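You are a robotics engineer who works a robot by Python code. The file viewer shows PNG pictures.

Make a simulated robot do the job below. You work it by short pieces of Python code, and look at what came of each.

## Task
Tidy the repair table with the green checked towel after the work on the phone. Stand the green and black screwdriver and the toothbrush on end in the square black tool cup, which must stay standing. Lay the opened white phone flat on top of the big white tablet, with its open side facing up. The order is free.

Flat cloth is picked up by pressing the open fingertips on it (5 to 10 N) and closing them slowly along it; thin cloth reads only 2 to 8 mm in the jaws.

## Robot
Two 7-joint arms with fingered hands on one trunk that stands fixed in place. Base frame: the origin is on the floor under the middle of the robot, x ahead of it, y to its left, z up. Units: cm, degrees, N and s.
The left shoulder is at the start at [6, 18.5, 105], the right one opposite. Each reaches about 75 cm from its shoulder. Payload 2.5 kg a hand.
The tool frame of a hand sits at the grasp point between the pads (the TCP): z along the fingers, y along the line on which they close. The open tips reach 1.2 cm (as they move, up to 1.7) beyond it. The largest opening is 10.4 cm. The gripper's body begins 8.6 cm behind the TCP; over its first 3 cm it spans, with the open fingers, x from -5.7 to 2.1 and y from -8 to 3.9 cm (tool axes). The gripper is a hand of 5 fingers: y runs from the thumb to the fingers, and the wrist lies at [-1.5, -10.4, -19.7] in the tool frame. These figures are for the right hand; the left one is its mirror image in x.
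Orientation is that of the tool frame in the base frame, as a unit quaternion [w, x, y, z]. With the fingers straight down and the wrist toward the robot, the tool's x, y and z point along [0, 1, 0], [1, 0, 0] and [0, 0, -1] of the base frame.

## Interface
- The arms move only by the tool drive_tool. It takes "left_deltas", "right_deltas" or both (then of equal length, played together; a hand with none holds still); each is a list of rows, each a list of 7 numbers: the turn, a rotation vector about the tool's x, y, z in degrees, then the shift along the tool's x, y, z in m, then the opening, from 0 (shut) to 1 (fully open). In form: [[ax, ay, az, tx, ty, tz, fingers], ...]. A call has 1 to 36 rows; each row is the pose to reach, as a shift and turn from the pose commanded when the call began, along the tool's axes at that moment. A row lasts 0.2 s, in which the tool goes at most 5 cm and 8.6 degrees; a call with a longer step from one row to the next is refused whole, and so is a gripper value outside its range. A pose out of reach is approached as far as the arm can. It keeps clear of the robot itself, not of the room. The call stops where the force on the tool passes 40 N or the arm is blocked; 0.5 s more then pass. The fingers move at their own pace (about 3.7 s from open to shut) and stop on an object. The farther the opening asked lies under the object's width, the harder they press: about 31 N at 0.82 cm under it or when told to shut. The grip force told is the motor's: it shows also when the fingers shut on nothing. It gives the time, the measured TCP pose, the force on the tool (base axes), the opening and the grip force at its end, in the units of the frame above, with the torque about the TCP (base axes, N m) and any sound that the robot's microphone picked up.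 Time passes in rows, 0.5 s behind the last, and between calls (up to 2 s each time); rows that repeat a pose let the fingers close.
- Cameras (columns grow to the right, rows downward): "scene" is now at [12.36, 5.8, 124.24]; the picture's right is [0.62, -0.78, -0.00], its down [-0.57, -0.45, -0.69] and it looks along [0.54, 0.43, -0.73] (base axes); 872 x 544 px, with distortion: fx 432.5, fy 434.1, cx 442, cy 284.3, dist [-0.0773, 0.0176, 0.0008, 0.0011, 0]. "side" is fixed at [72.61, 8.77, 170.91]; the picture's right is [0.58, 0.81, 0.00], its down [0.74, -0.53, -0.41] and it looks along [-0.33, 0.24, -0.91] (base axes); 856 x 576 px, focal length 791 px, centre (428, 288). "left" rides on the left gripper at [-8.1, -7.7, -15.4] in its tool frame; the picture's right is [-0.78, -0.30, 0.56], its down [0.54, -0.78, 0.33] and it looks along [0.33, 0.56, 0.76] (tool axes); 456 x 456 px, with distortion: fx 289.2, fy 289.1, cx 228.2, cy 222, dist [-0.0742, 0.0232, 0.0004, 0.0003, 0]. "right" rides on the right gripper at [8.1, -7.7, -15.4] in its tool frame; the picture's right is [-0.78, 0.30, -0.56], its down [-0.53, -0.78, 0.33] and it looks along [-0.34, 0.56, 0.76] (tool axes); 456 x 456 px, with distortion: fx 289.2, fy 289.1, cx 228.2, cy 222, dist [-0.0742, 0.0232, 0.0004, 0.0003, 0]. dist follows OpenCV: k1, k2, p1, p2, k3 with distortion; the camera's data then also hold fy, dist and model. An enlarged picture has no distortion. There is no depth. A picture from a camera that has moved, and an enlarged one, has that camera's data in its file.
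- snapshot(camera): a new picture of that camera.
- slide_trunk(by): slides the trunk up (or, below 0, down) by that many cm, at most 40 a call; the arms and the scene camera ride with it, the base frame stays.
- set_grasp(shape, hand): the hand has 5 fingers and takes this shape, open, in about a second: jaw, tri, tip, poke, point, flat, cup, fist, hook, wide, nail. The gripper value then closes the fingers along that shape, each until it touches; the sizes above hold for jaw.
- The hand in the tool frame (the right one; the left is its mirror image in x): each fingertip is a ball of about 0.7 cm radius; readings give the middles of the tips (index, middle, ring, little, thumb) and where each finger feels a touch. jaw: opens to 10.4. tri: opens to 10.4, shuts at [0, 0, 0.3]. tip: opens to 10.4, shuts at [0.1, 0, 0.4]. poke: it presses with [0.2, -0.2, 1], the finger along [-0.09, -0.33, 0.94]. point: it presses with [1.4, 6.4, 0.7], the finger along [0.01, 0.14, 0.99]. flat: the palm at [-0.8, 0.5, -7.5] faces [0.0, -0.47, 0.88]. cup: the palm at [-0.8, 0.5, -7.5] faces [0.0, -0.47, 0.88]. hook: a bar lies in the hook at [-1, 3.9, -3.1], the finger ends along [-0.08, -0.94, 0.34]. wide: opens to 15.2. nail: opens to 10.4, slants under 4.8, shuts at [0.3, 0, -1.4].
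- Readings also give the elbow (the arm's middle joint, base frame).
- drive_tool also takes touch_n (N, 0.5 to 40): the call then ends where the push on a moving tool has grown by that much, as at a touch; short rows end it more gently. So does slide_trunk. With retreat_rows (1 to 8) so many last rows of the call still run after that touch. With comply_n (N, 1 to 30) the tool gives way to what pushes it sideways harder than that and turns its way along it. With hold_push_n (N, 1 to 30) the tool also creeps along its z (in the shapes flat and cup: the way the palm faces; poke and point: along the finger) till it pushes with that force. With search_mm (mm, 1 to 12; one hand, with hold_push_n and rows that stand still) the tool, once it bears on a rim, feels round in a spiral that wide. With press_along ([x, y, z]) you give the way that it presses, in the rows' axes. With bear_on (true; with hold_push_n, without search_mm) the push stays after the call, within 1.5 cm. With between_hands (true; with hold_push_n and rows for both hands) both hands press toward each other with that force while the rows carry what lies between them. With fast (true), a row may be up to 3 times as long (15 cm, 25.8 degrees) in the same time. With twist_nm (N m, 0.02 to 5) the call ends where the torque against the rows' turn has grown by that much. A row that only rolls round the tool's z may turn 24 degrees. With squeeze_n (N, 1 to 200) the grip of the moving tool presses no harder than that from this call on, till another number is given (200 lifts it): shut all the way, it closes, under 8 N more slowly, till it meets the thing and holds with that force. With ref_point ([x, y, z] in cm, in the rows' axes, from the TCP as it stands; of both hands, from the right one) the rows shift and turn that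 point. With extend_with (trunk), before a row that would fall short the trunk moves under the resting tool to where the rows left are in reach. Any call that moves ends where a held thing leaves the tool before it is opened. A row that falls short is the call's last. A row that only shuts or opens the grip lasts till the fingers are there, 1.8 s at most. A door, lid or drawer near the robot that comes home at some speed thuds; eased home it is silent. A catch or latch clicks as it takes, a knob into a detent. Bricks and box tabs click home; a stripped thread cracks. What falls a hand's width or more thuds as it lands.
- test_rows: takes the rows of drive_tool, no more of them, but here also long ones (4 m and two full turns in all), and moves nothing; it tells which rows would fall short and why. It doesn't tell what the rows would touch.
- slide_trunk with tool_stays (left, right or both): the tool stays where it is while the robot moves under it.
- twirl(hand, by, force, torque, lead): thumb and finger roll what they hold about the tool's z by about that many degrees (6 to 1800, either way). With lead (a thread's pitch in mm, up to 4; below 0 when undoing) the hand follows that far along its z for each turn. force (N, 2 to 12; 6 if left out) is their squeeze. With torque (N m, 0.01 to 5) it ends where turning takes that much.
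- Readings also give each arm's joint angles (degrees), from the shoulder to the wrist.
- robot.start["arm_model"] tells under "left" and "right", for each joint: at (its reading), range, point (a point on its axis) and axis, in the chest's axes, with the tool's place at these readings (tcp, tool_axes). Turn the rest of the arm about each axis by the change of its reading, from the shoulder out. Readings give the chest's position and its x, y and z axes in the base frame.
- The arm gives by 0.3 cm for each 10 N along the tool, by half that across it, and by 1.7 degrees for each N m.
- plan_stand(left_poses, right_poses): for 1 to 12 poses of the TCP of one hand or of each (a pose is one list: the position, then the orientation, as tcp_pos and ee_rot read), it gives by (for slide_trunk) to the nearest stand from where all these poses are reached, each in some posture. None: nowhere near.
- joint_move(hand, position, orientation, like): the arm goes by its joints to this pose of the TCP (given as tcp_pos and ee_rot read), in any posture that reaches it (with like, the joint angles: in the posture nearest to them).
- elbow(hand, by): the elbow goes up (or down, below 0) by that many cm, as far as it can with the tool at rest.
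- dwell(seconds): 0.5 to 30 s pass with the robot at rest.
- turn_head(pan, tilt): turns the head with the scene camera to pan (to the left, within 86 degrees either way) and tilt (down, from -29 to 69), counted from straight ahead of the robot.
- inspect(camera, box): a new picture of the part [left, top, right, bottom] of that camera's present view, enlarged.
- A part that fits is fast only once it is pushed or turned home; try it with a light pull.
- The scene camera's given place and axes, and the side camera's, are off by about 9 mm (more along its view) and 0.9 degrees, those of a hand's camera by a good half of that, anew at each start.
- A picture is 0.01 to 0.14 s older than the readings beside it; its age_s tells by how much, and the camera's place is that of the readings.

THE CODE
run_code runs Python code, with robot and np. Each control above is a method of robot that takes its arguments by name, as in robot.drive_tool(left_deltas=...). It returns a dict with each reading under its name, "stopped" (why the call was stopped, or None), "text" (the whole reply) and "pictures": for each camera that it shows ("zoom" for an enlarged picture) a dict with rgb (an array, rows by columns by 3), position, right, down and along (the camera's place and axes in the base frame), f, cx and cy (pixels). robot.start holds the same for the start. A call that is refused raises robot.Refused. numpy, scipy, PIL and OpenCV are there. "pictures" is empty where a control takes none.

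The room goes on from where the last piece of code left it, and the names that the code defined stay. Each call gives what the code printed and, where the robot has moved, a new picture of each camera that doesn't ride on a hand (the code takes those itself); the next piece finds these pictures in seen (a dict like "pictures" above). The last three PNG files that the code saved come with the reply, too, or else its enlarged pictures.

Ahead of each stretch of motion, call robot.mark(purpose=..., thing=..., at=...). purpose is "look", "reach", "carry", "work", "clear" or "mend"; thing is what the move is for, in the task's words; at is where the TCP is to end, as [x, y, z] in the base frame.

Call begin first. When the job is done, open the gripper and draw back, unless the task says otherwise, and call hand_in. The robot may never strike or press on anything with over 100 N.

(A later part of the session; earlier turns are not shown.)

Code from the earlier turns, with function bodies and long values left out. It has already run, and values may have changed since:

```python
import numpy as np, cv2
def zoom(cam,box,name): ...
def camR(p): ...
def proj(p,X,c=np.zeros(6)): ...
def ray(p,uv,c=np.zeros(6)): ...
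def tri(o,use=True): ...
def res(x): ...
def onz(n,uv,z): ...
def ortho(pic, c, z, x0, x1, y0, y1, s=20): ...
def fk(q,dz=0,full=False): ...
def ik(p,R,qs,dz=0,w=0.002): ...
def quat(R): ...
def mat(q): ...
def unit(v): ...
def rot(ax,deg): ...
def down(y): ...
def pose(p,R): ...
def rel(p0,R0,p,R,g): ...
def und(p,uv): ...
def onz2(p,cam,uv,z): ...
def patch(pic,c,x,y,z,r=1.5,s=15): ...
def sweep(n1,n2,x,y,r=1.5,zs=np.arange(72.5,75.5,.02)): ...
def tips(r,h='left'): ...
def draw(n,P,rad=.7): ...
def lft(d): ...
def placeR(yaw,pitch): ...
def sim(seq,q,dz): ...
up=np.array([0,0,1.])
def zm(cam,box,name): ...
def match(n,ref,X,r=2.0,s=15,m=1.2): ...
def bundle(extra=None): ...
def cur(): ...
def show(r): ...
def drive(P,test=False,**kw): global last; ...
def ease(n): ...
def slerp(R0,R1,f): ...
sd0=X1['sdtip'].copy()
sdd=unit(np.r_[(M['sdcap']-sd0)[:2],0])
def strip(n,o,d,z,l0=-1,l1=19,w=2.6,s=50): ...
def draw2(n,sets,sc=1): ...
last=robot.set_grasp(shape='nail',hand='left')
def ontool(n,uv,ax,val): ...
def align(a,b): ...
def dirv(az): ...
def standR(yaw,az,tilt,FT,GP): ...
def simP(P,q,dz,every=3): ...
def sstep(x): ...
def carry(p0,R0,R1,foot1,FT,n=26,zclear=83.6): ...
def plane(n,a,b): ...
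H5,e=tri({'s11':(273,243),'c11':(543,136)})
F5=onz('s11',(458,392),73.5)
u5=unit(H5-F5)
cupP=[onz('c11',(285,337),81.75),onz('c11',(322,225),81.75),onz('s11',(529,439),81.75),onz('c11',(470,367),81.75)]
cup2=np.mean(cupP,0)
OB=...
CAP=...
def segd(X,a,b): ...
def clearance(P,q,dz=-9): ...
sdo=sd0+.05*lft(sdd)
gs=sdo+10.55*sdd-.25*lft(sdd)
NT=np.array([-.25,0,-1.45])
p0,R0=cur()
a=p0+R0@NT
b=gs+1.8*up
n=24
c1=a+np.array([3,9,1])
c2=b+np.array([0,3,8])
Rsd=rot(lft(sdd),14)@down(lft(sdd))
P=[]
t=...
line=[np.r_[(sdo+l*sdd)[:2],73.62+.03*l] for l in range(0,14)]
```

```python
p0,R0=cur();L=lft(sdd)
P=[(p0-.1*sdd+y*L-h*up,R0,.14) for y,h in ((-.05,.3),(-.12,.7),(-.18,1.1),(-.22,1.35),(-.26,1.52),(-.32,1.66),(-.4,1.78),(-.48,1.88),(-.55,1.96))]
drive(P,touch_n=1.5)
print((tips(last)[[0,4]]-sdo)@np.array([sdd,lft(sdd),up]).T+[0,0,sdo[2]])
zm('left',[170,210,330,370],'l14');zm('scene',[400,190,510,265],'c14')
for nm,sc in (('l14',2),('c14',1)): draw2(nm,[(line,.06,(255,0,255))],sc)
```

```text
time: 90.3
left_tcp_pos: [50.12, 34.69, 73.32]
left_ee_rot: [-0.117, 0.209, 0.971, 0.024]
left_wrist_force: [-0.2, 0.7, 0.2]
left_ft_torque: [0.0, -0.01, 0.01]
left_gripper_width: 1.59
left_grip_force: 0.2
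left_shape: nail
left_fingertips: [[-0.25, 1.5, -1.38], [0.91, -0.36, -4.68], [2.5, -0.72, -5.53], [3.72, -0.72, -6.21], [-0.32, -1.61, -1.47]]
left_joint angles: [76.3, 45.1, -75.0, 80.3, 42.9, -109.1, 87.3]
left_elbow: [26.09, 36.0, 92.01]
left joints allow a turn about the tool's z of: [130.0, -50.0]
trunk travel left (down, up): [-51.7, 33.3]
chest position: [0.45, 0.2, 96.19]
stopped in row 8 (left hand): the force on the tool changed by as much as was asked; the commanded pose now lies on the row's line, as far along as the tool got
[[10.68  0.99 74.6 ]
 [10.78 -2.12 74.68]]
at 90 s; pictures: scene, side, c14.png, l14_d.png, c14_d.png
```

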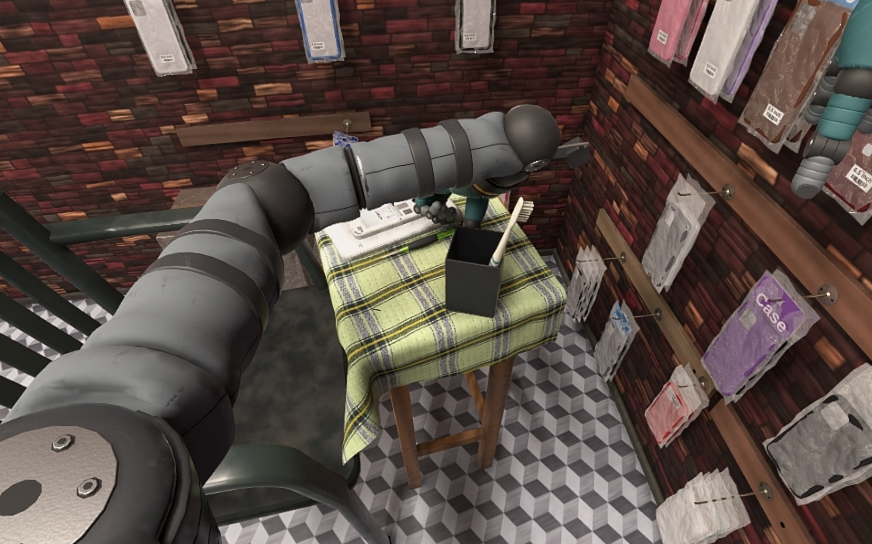

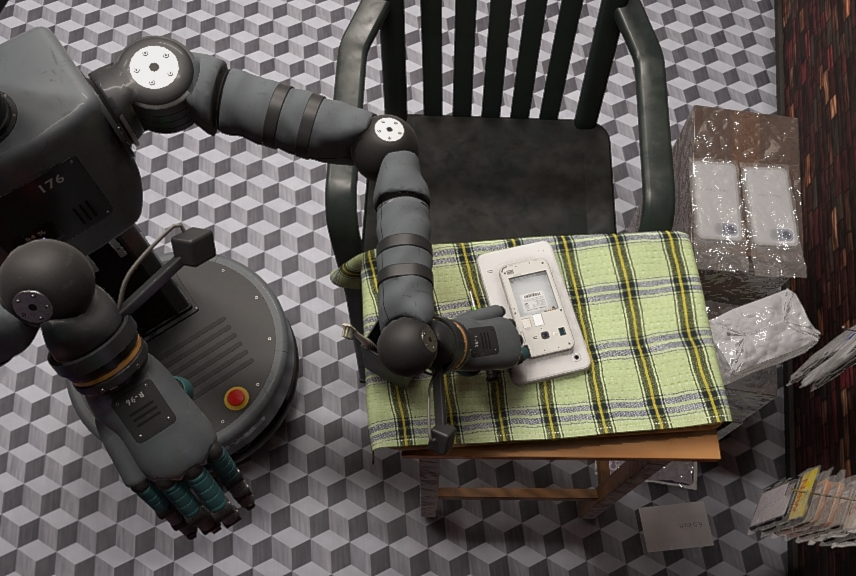

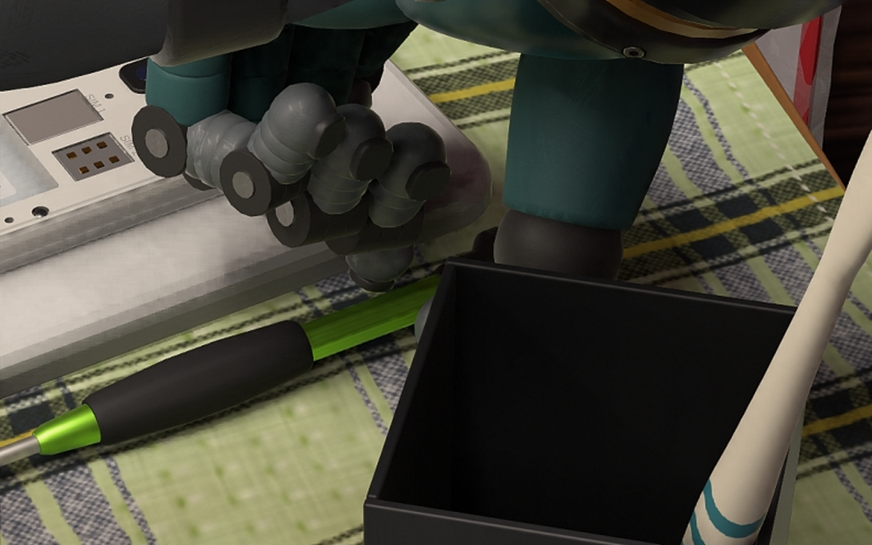

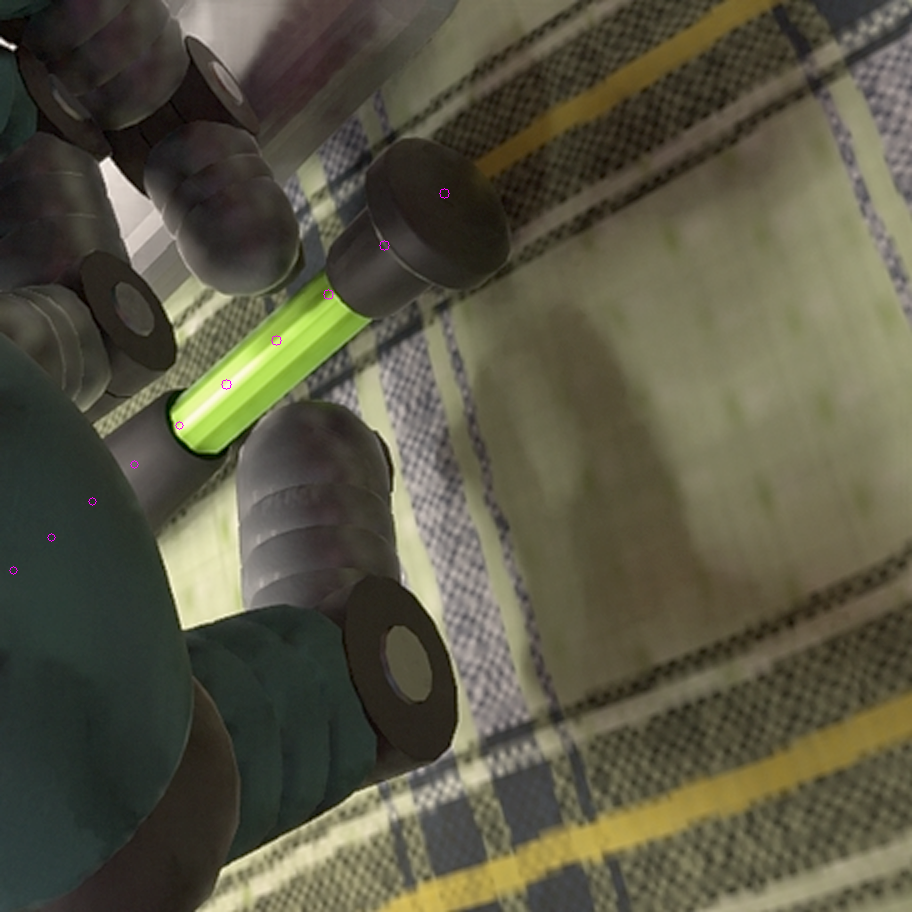

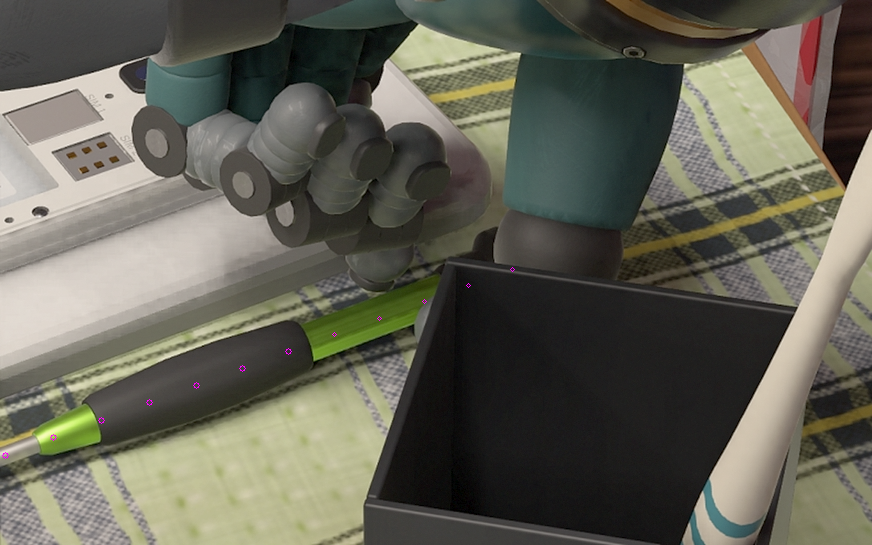

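```python
p0,R0=cur()
P=[(p0+.1*y*sdd+y*L-h*up,R0,.14) for y,h in ((-.15,0),(-.32,.04),(-.5,.12),(-.66,.22),(-.8,.32),(-.92,.42),(-1.0,.52))]
drive(P,touch_n=2.0)
print((tips(last)[[0,4]]-sdo)@np.array([sdd,lft(sdd),up]).T+[0,0,sdo[2]])
zm('left',[170,210,330,370],'l14');zm('scene',[380,190,510,275],'c14')
for nm,sc in (('l14',2),('c14',1)): draw2(nm,[(line,.06,(255,0,255))],sc)
```

```text
time: 91.9
left_tcp_pos: [49.7, 34.24, 73.23]
left_ee_rot: [-0.116, 0.209, 0.971, 0.025]
left_wrist_force: [-0.9, 0.4, 1.9]
left_ft_torque: [0.03, -0.07, 0.0]
left_gripper_width: 1.46
left_grip_force: 0.1
left_shape: nail
left_fingertips: [[-0.28, 1.46, -1.32], [0.91, -0.36, -4.68], [2.5, -0.72, -5.53], [3.72, -0.72, -6.21], [-0.32, -1.61, -1.47]]
left_touch: [[-0.15, 3.35, -1.58], -, -, -, -]
left_joint angles: [75.9, 45.1, -74.8, 81.6, 42.9, -110.0, 88.3]
left_elbow: [25.86, 36.11, 91.59]
left joints allow a turn about the tool's z of: [130.0, -50.0]
trunk travel left (down, up): [-51.7, 33.3]
chest position: [0.42, 0.19, 96.19]
stopped in row 6 (left hand): the force on the tool changed by as much as was asked; the commanded pose now lies on the row's line, as far along as the tool got
[[10.5   0.36 74.45]
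 [10.58 -2.71 74.58]]
at 92 s; pictures: scene, side, c14.png, l14_d.png, c14_d.png
```

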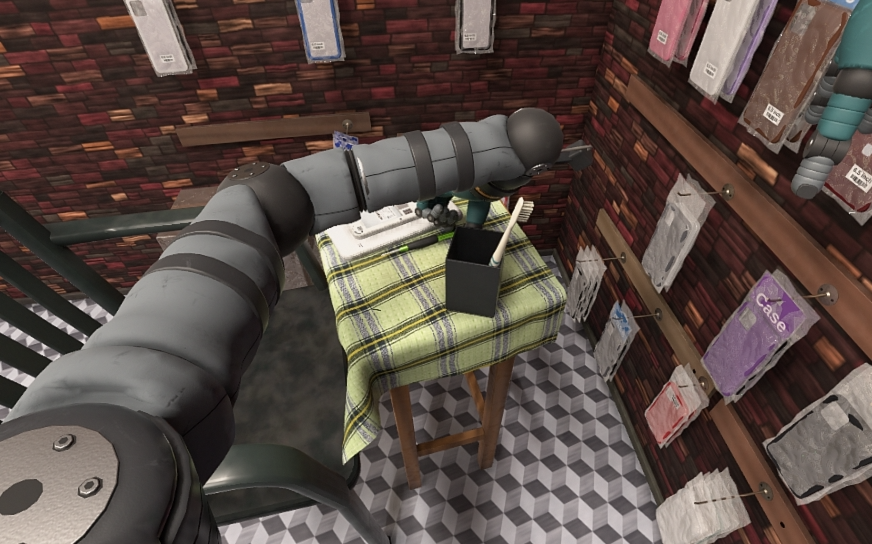

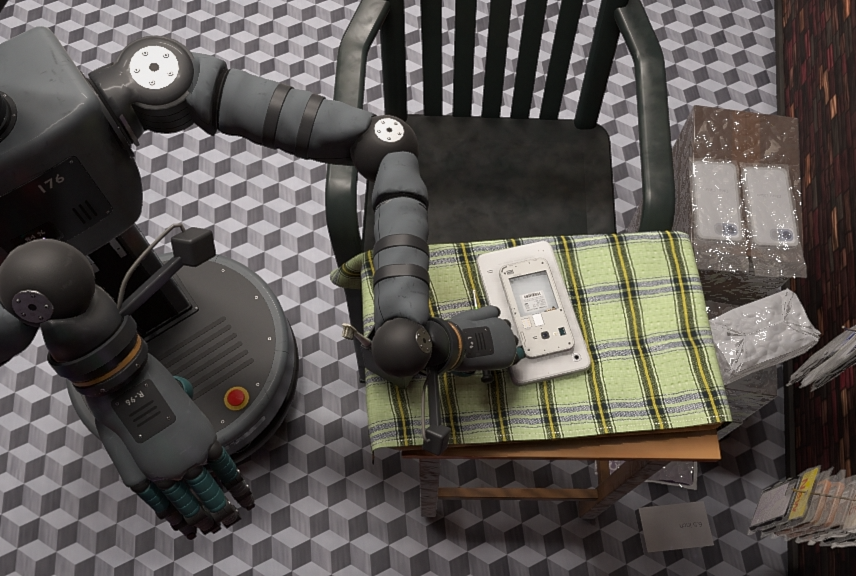

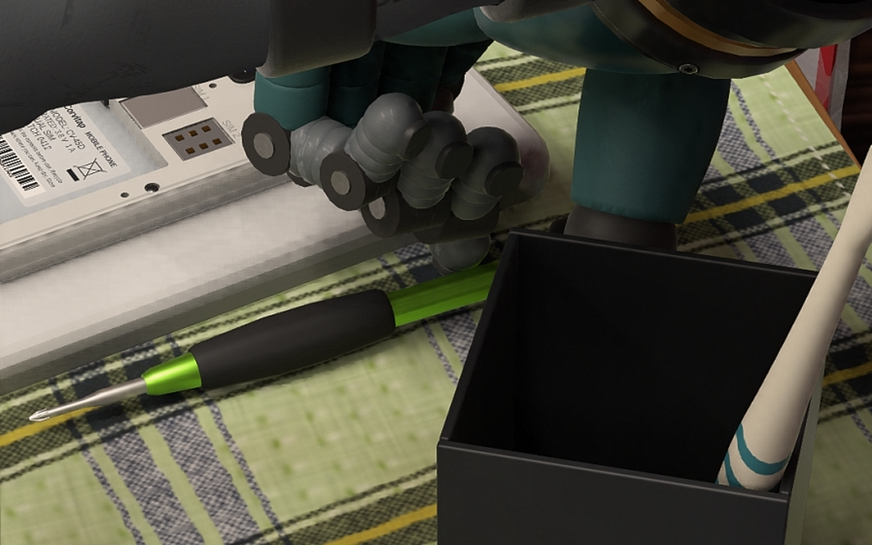

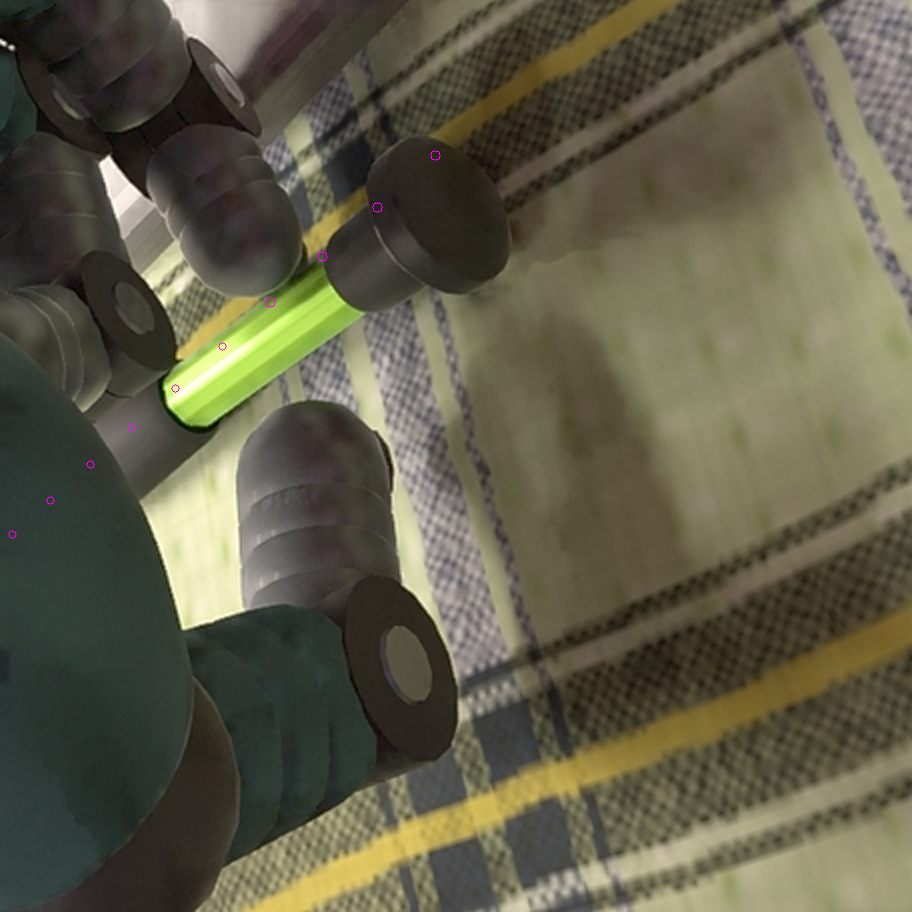

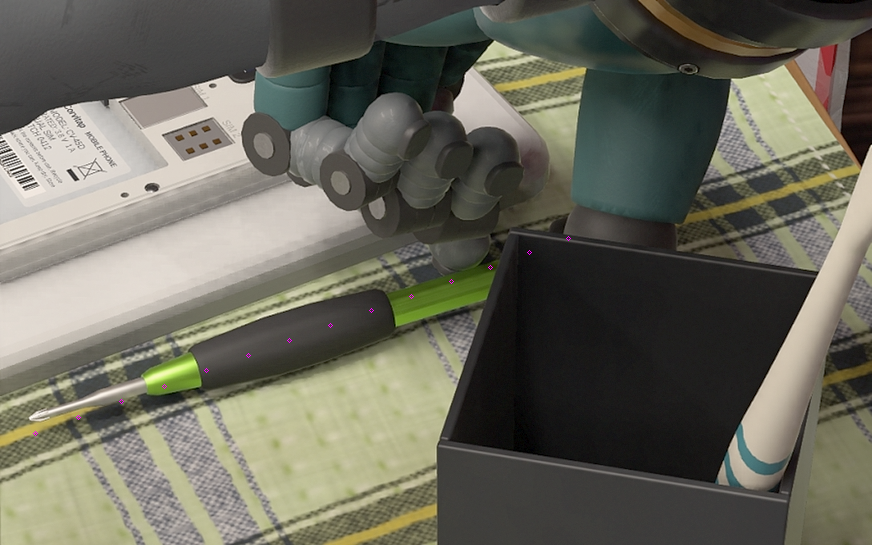

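```python
p0,R0=cur();c0=p0+R0@NT
P=[]
for y,h in ((-.15,-.02),(-.32,.0),(-.48,.06),(-.6,.14),(-.68,.23),(-.72,.32),(-.74,.41),(-.74,.5)):
    R=rot(up,5*y)@R0;P.append((c0+.15*y*sdd+y*L-h*up-R@NT,R,.14))
cl=clearance(P,np.array(last['left_joint angles']));print(cl[-1])
if cl[:,:2].min()>.9:
    drive(P,touch_n=2.0)
print((tips(last)[[0,4]]-sdo)@np.array([sdd,lft(sdd),up]).T+[0,0,sdo[2]])
zm('left',[170,210,330,370],'l14');zm('scene',[380,190,510,275],'c14');zm('side',[440,290,560,410],'s14')
for nm,sc in (('l14',2),('c14',1),('s14',1)): draw2(nm,[(line,.06,(255,0,255))],sc)
```

```text
[   1.87    0.76    0.     42.7  -108.32   86.96]
[[10.5   0.36 74.45]
 [10.58 -2.71 74.58]]
at 92 s; pictures: l14_d.png, c14_d.png, s14_d.png
```

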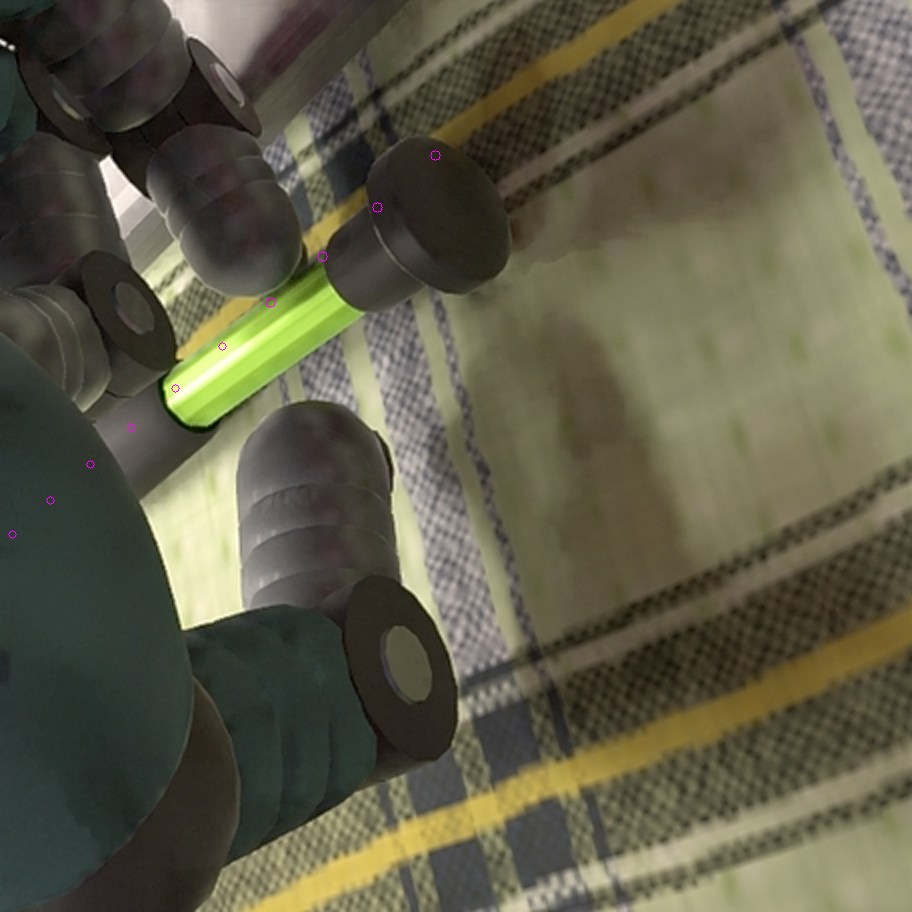

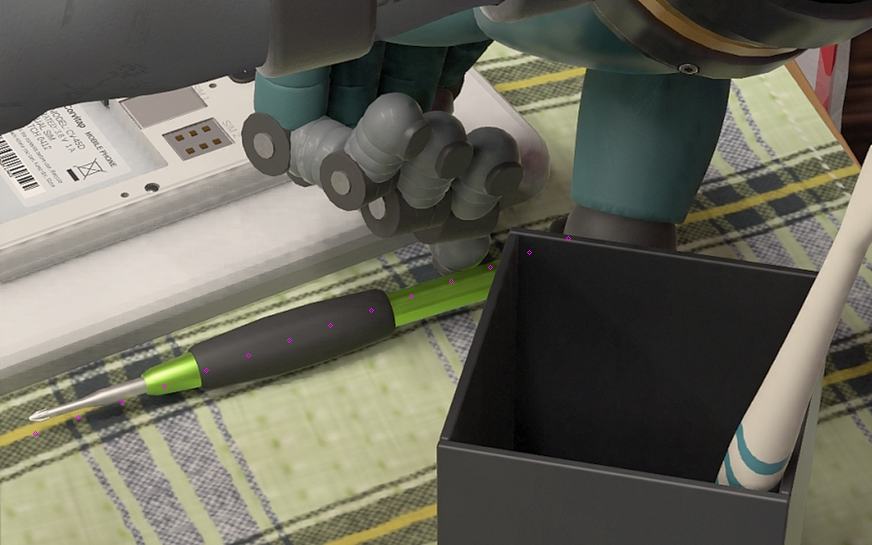

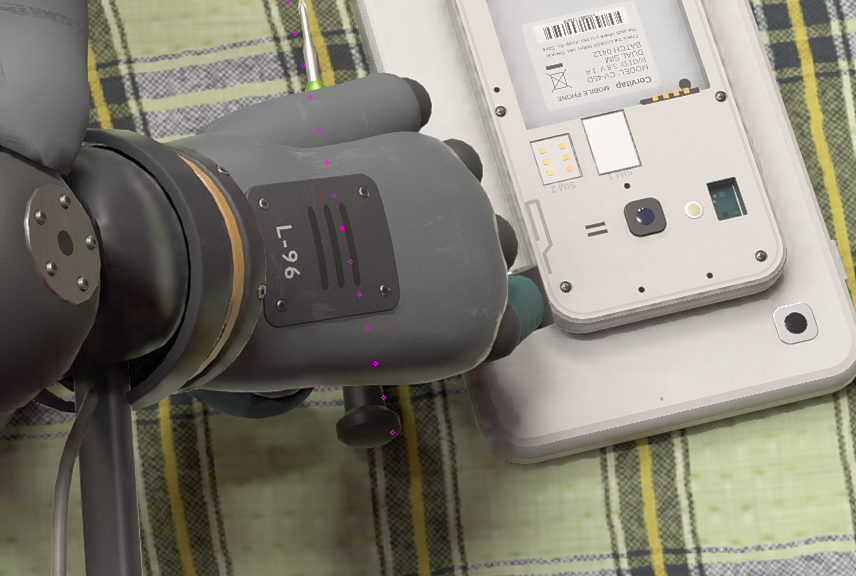

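```python
p0,R0=cur()
P=[(p0+.12*y*sdd+y*L-h*up,R0,.14) for y,h in ((-.15,-.04),(-.32,-.03),(-.48,.02),(-.62,.1),(-.72,.2),(-.78,.3),(-.8,.4),(-.8,.48))]
drive(P,touch_n=2.0)
print((tips(last)[[0,4]]-sdo)@np.array([sdd,lft(sdd),up]).T+[0,0,sdo[2]])
zm('left',[170,210,330,370],'l14');zm('scene',[380,190,510,275],'c14');zm('side',[440,270,560,410],'s14')
for nm,sc in (('l14',2),('c14',1),('s14',1)): draw2(nm,[(line,.06,(255,0,255))],sc)
```

```text
time: 93.8
left_tcp_pos: [49.28, 33.71, 72.57]
left_ee_rot: [-0.117, 0.21, 0.97, 0.024]
left_wrist_force: [-0.6, 0.2, 0.6]
left_ft_torque: [-0.04, -0.02, -0.01]
left_gripper_width: 1.47
left_grip_force: 0.1
left_shape: nail
left_fingertips: [[-0.27, 1.55, -1.31], [0.91, -0.36, -4.68], [2.5, -0.72, -5.53], [3.72, -0.72, -6.21], [-0.32, -1.61, -1.47]]
left_joint angles: [74.8, 45.1, -74.7, 83.2, 42.9, -110.5, 89.8]
left_elbow: [26.0, 36.38, 91.79]
left joints allow a turn about the tool's z of: [140.0, -50.0]
trunk travel left (down, up): [-51.7, 33.3]
chest position: [0.44, 0.19, 96.19]
[[10.33 -0.2  73.77]
 [10.42 -3.36 73.93]]
at 94 s; pictures: scene, side, l14_d.png, c14_d.png, s14_d.png
```

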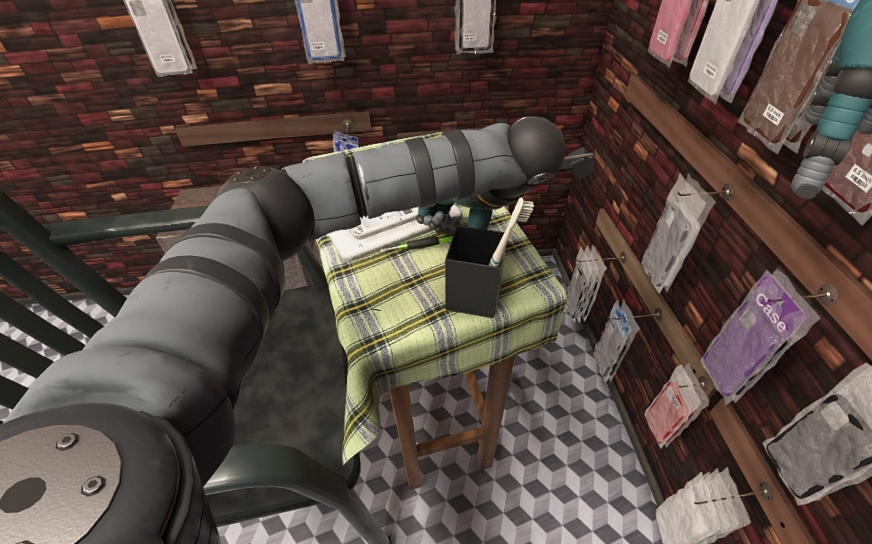

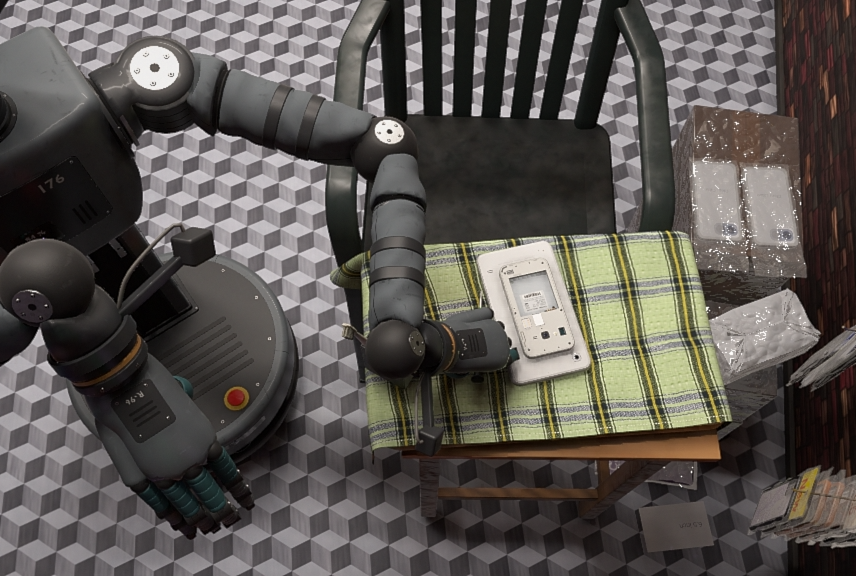

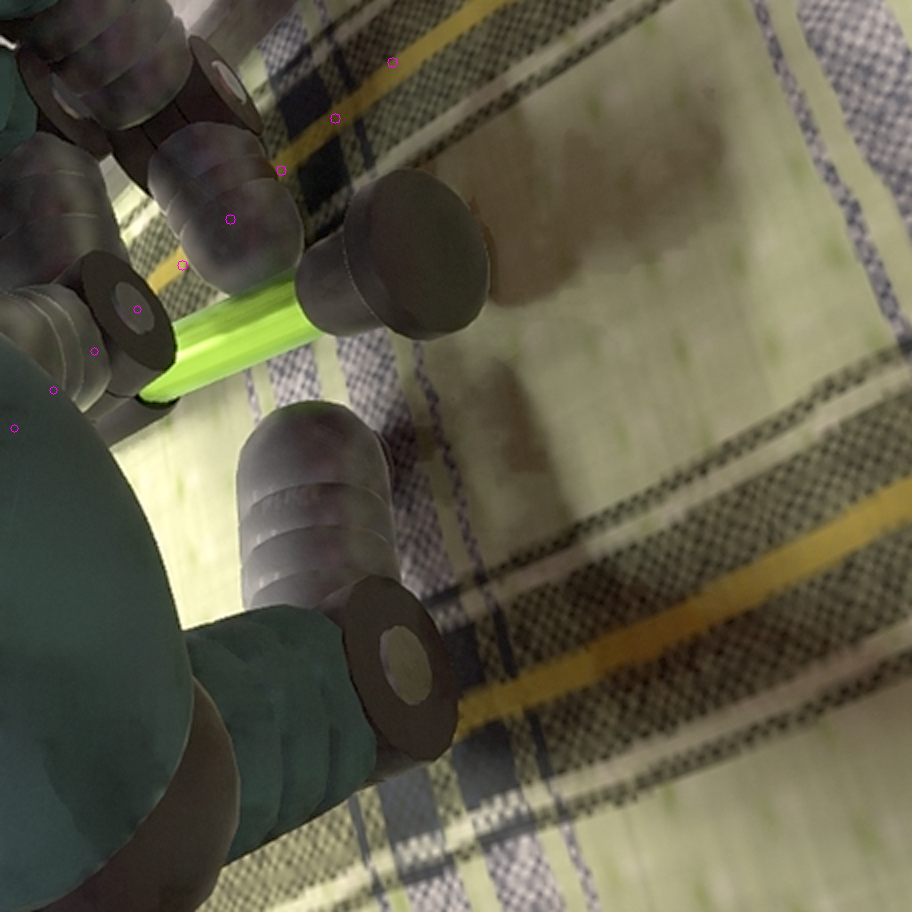

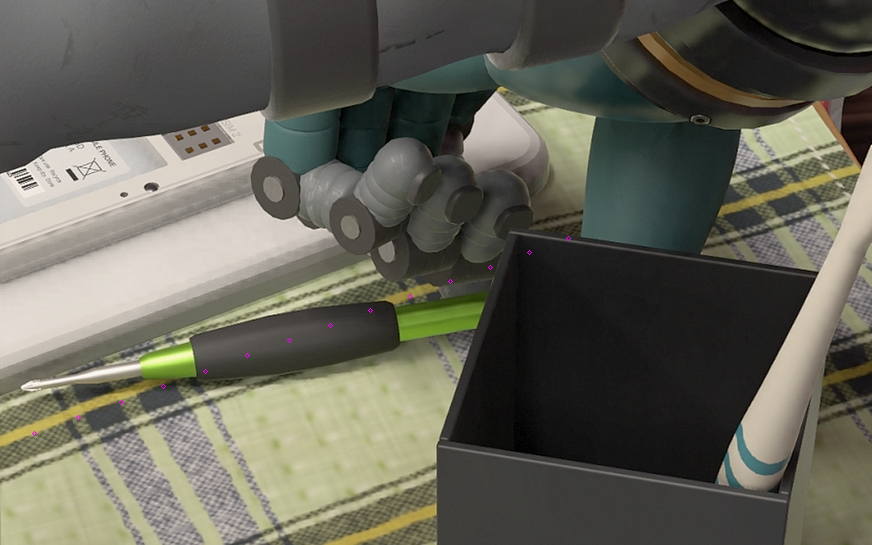

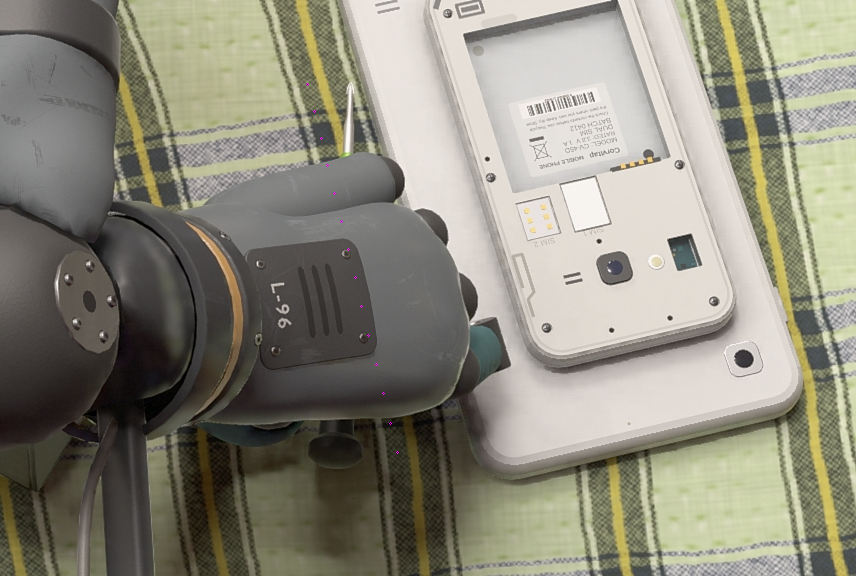

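```python
p0,R0=cur()
P=[(p0+y*L+h*up,R0,g) for y,h,g in ((0,.2,.14),(.05,.33,0),(.2,.33,0),(.3,.33,0),(.3,.33,0),(.3,.33,0),(.3,.33,0))]
r=drive(P,squeeze_n=5)
zm('left',[170,210,330,370],'l14');zm('scene',[380,190,510,275],'c14');zm('side',[440,270,560,410],'s14')
for nm,sc in (('l14',2),('c14',1),('s14',1)): draw2(nm,[],sc)
```

```text
time: 95.5
left_tcp_pos: [49.35, 33.85, 72.83]
left_ee_rot: [-0.117, 0.21, 0.97, 0.024]
left_wrist_force: [0.0, -0.3, -0.6]
left_mean force: [-0.12, 0.01, 0.01]
left_ft_torque: [0.0, 0.0, -0.02]
left_gripper_width: 0.34
left_grip_force: 5.0
left_shape: nail
left_fingertips: [[-0.41, 0.66, -1.37], [0.89, -0.39, -5.52], [2.46, -0.67, -6.18], [3.68, -0.71, -6.82], [-0.34, -1.11, -1.59]]
left_touch: [[-0.12, 0.19, -1.13], -, -, -, [-0.4, -0.44, -1.27]]
left_joint angles: [75.2, 45.1, -74.5, 82.8, 42.9, -110.6, 89.2]
left_elbow: [25.82, 36.33, 91.2]
left joints allow a turn about the tool's z of: [140.0, -50.0]
trunk travel left (down, up): [-51.7, 33.3]
chest position: [0.45, 0.2, 96.19]
at 96 s; pictures: scene, side, l14_d.png, c14_d.png, s14_d.png
```

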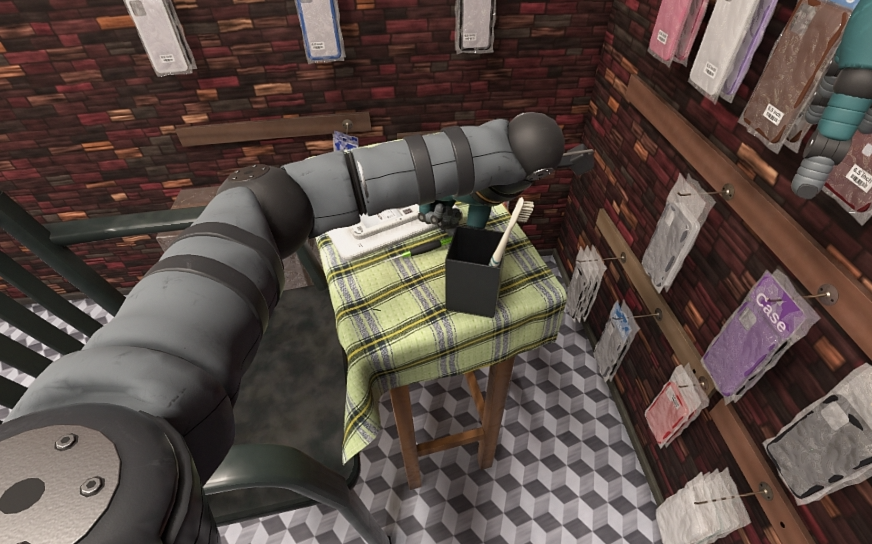

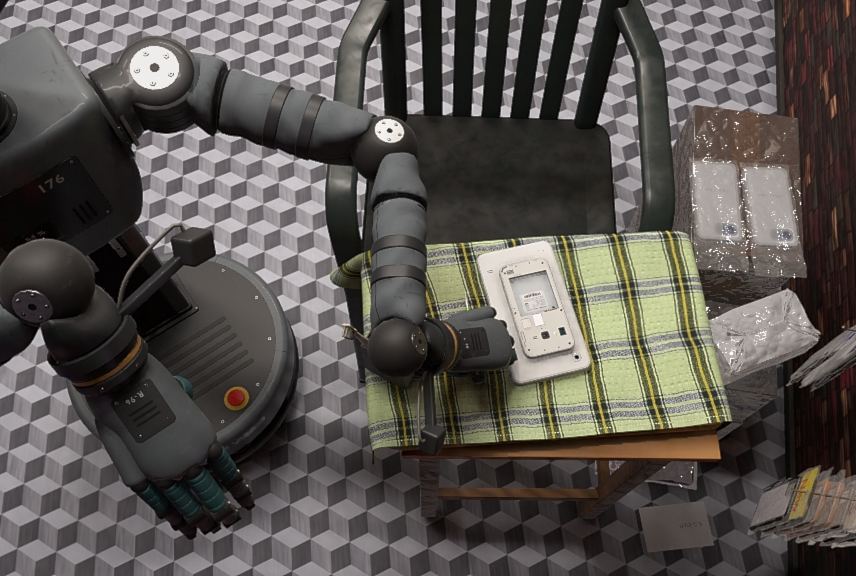

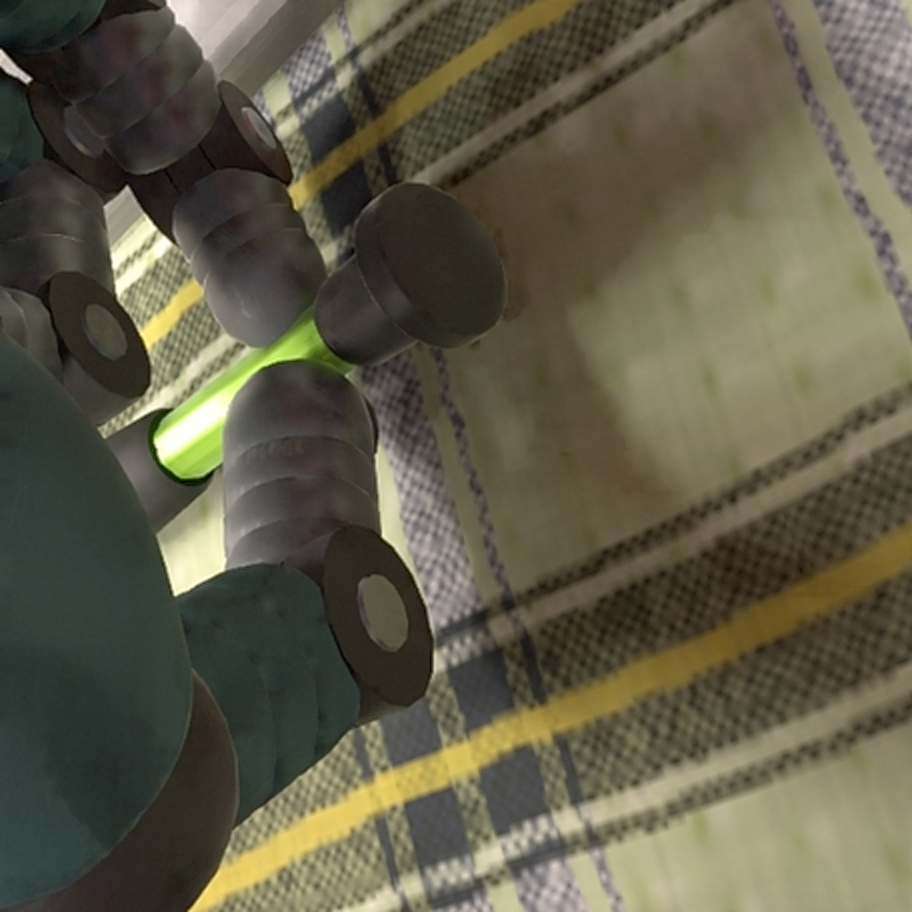

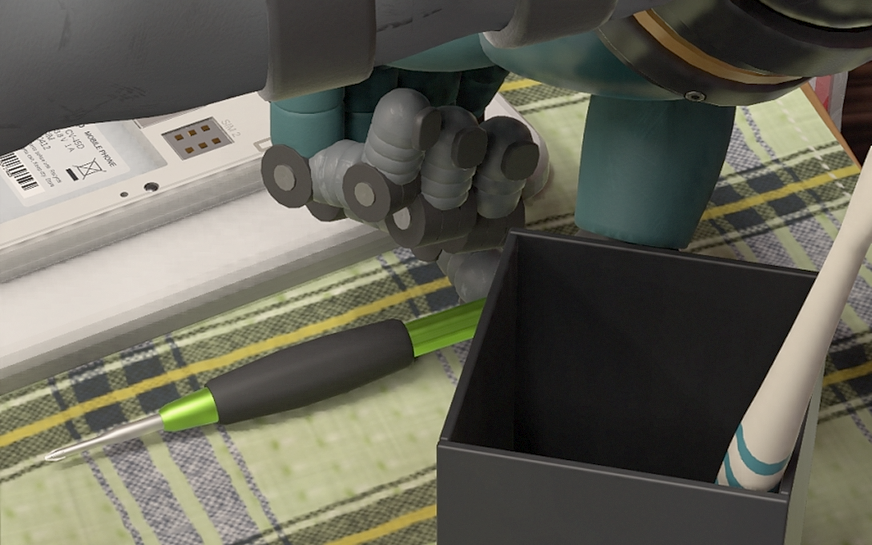

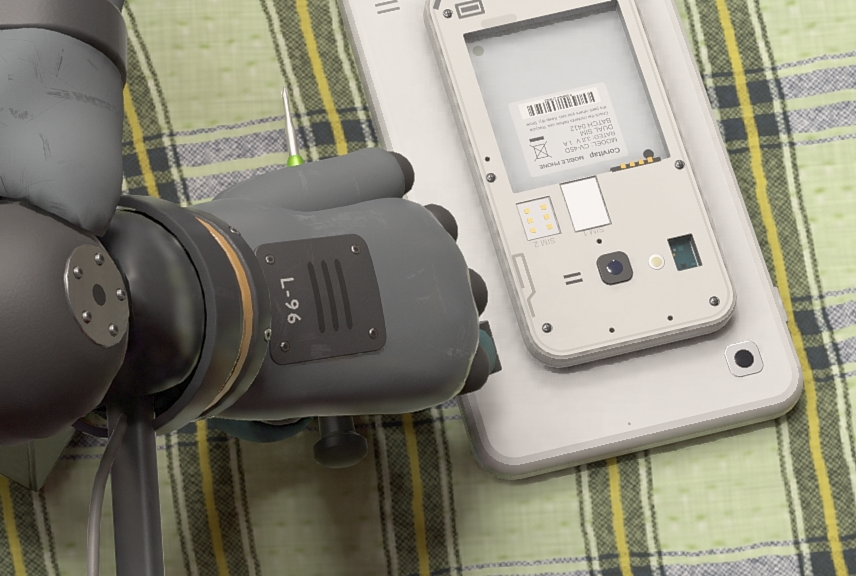

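```python
p0,R0=cur()
X,e=tri({'s14':(284,88),'c14':(45,459)});FT0=(X-p0)@R0;print(X,FT0,e)
robot.mark(purpose='carry',thing='green and black screwdriver',at=[44.2,27.9,83.8])
drive([(p0+h*up+y*L,R0,0) for y,h in ((0,.4),(.15,1.1),(.4,1.8),(.7,2.5))])
zm('left',[170,210,330,370],'l15');zm('scene',[380,190,510,275],'c15');zm('side',[440,270,560,410],'s15')
pn,Rn=cur()
for nm,sc in (('l15',2),('c15',1),('s15',1)): draw2(nm,[([pn+Rn@FT0],.1,(255,0,255))],sc)
```

```text
[40.77 38.69 73.52] [9.7  0.86 1.65] [0.02 0.02]
time: 96.8
left_tcp_pos: [49.55, 34.41, 75.37]
left_ee_rot: [-0.118, 0.21, 0.97, 0.024]
left_wrist_force: [0.6, -0.3, -0.4]
left_ft_torque: [-0.01, 0.0, 0.02]
left_gripper_width: 0.32
left_grip_force: 5.5
left_shape: nail
left_fingertips: [[-0.41, 0.66, -1.37], [0.88, -0.39, -5.72], [2.5, -0.6, -6.41], [3.77, -0.61, -6.89], [-0.34, -1.11, -1.59]]
left_touch: [[-0.25, 0.25, -1.08], -, -, -, [-0.3, -0.5, -1.21]]
left_joint angles: [77.9, 45.5, -73.4, 82.2, 43.3, -112.5, 86.3]
left_elbow: [26.0, 36.56, 92.28]
left joints allow a turn about the tool's z of: [130.0, -50.0]
trunk travel left (down, up): [-51.7, 33.3]
chest position: [0.45, 0.2, 96.19]
at 97 s; pictures: scene, side, l15_d.png, c15_d.png, s15_d.png
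```

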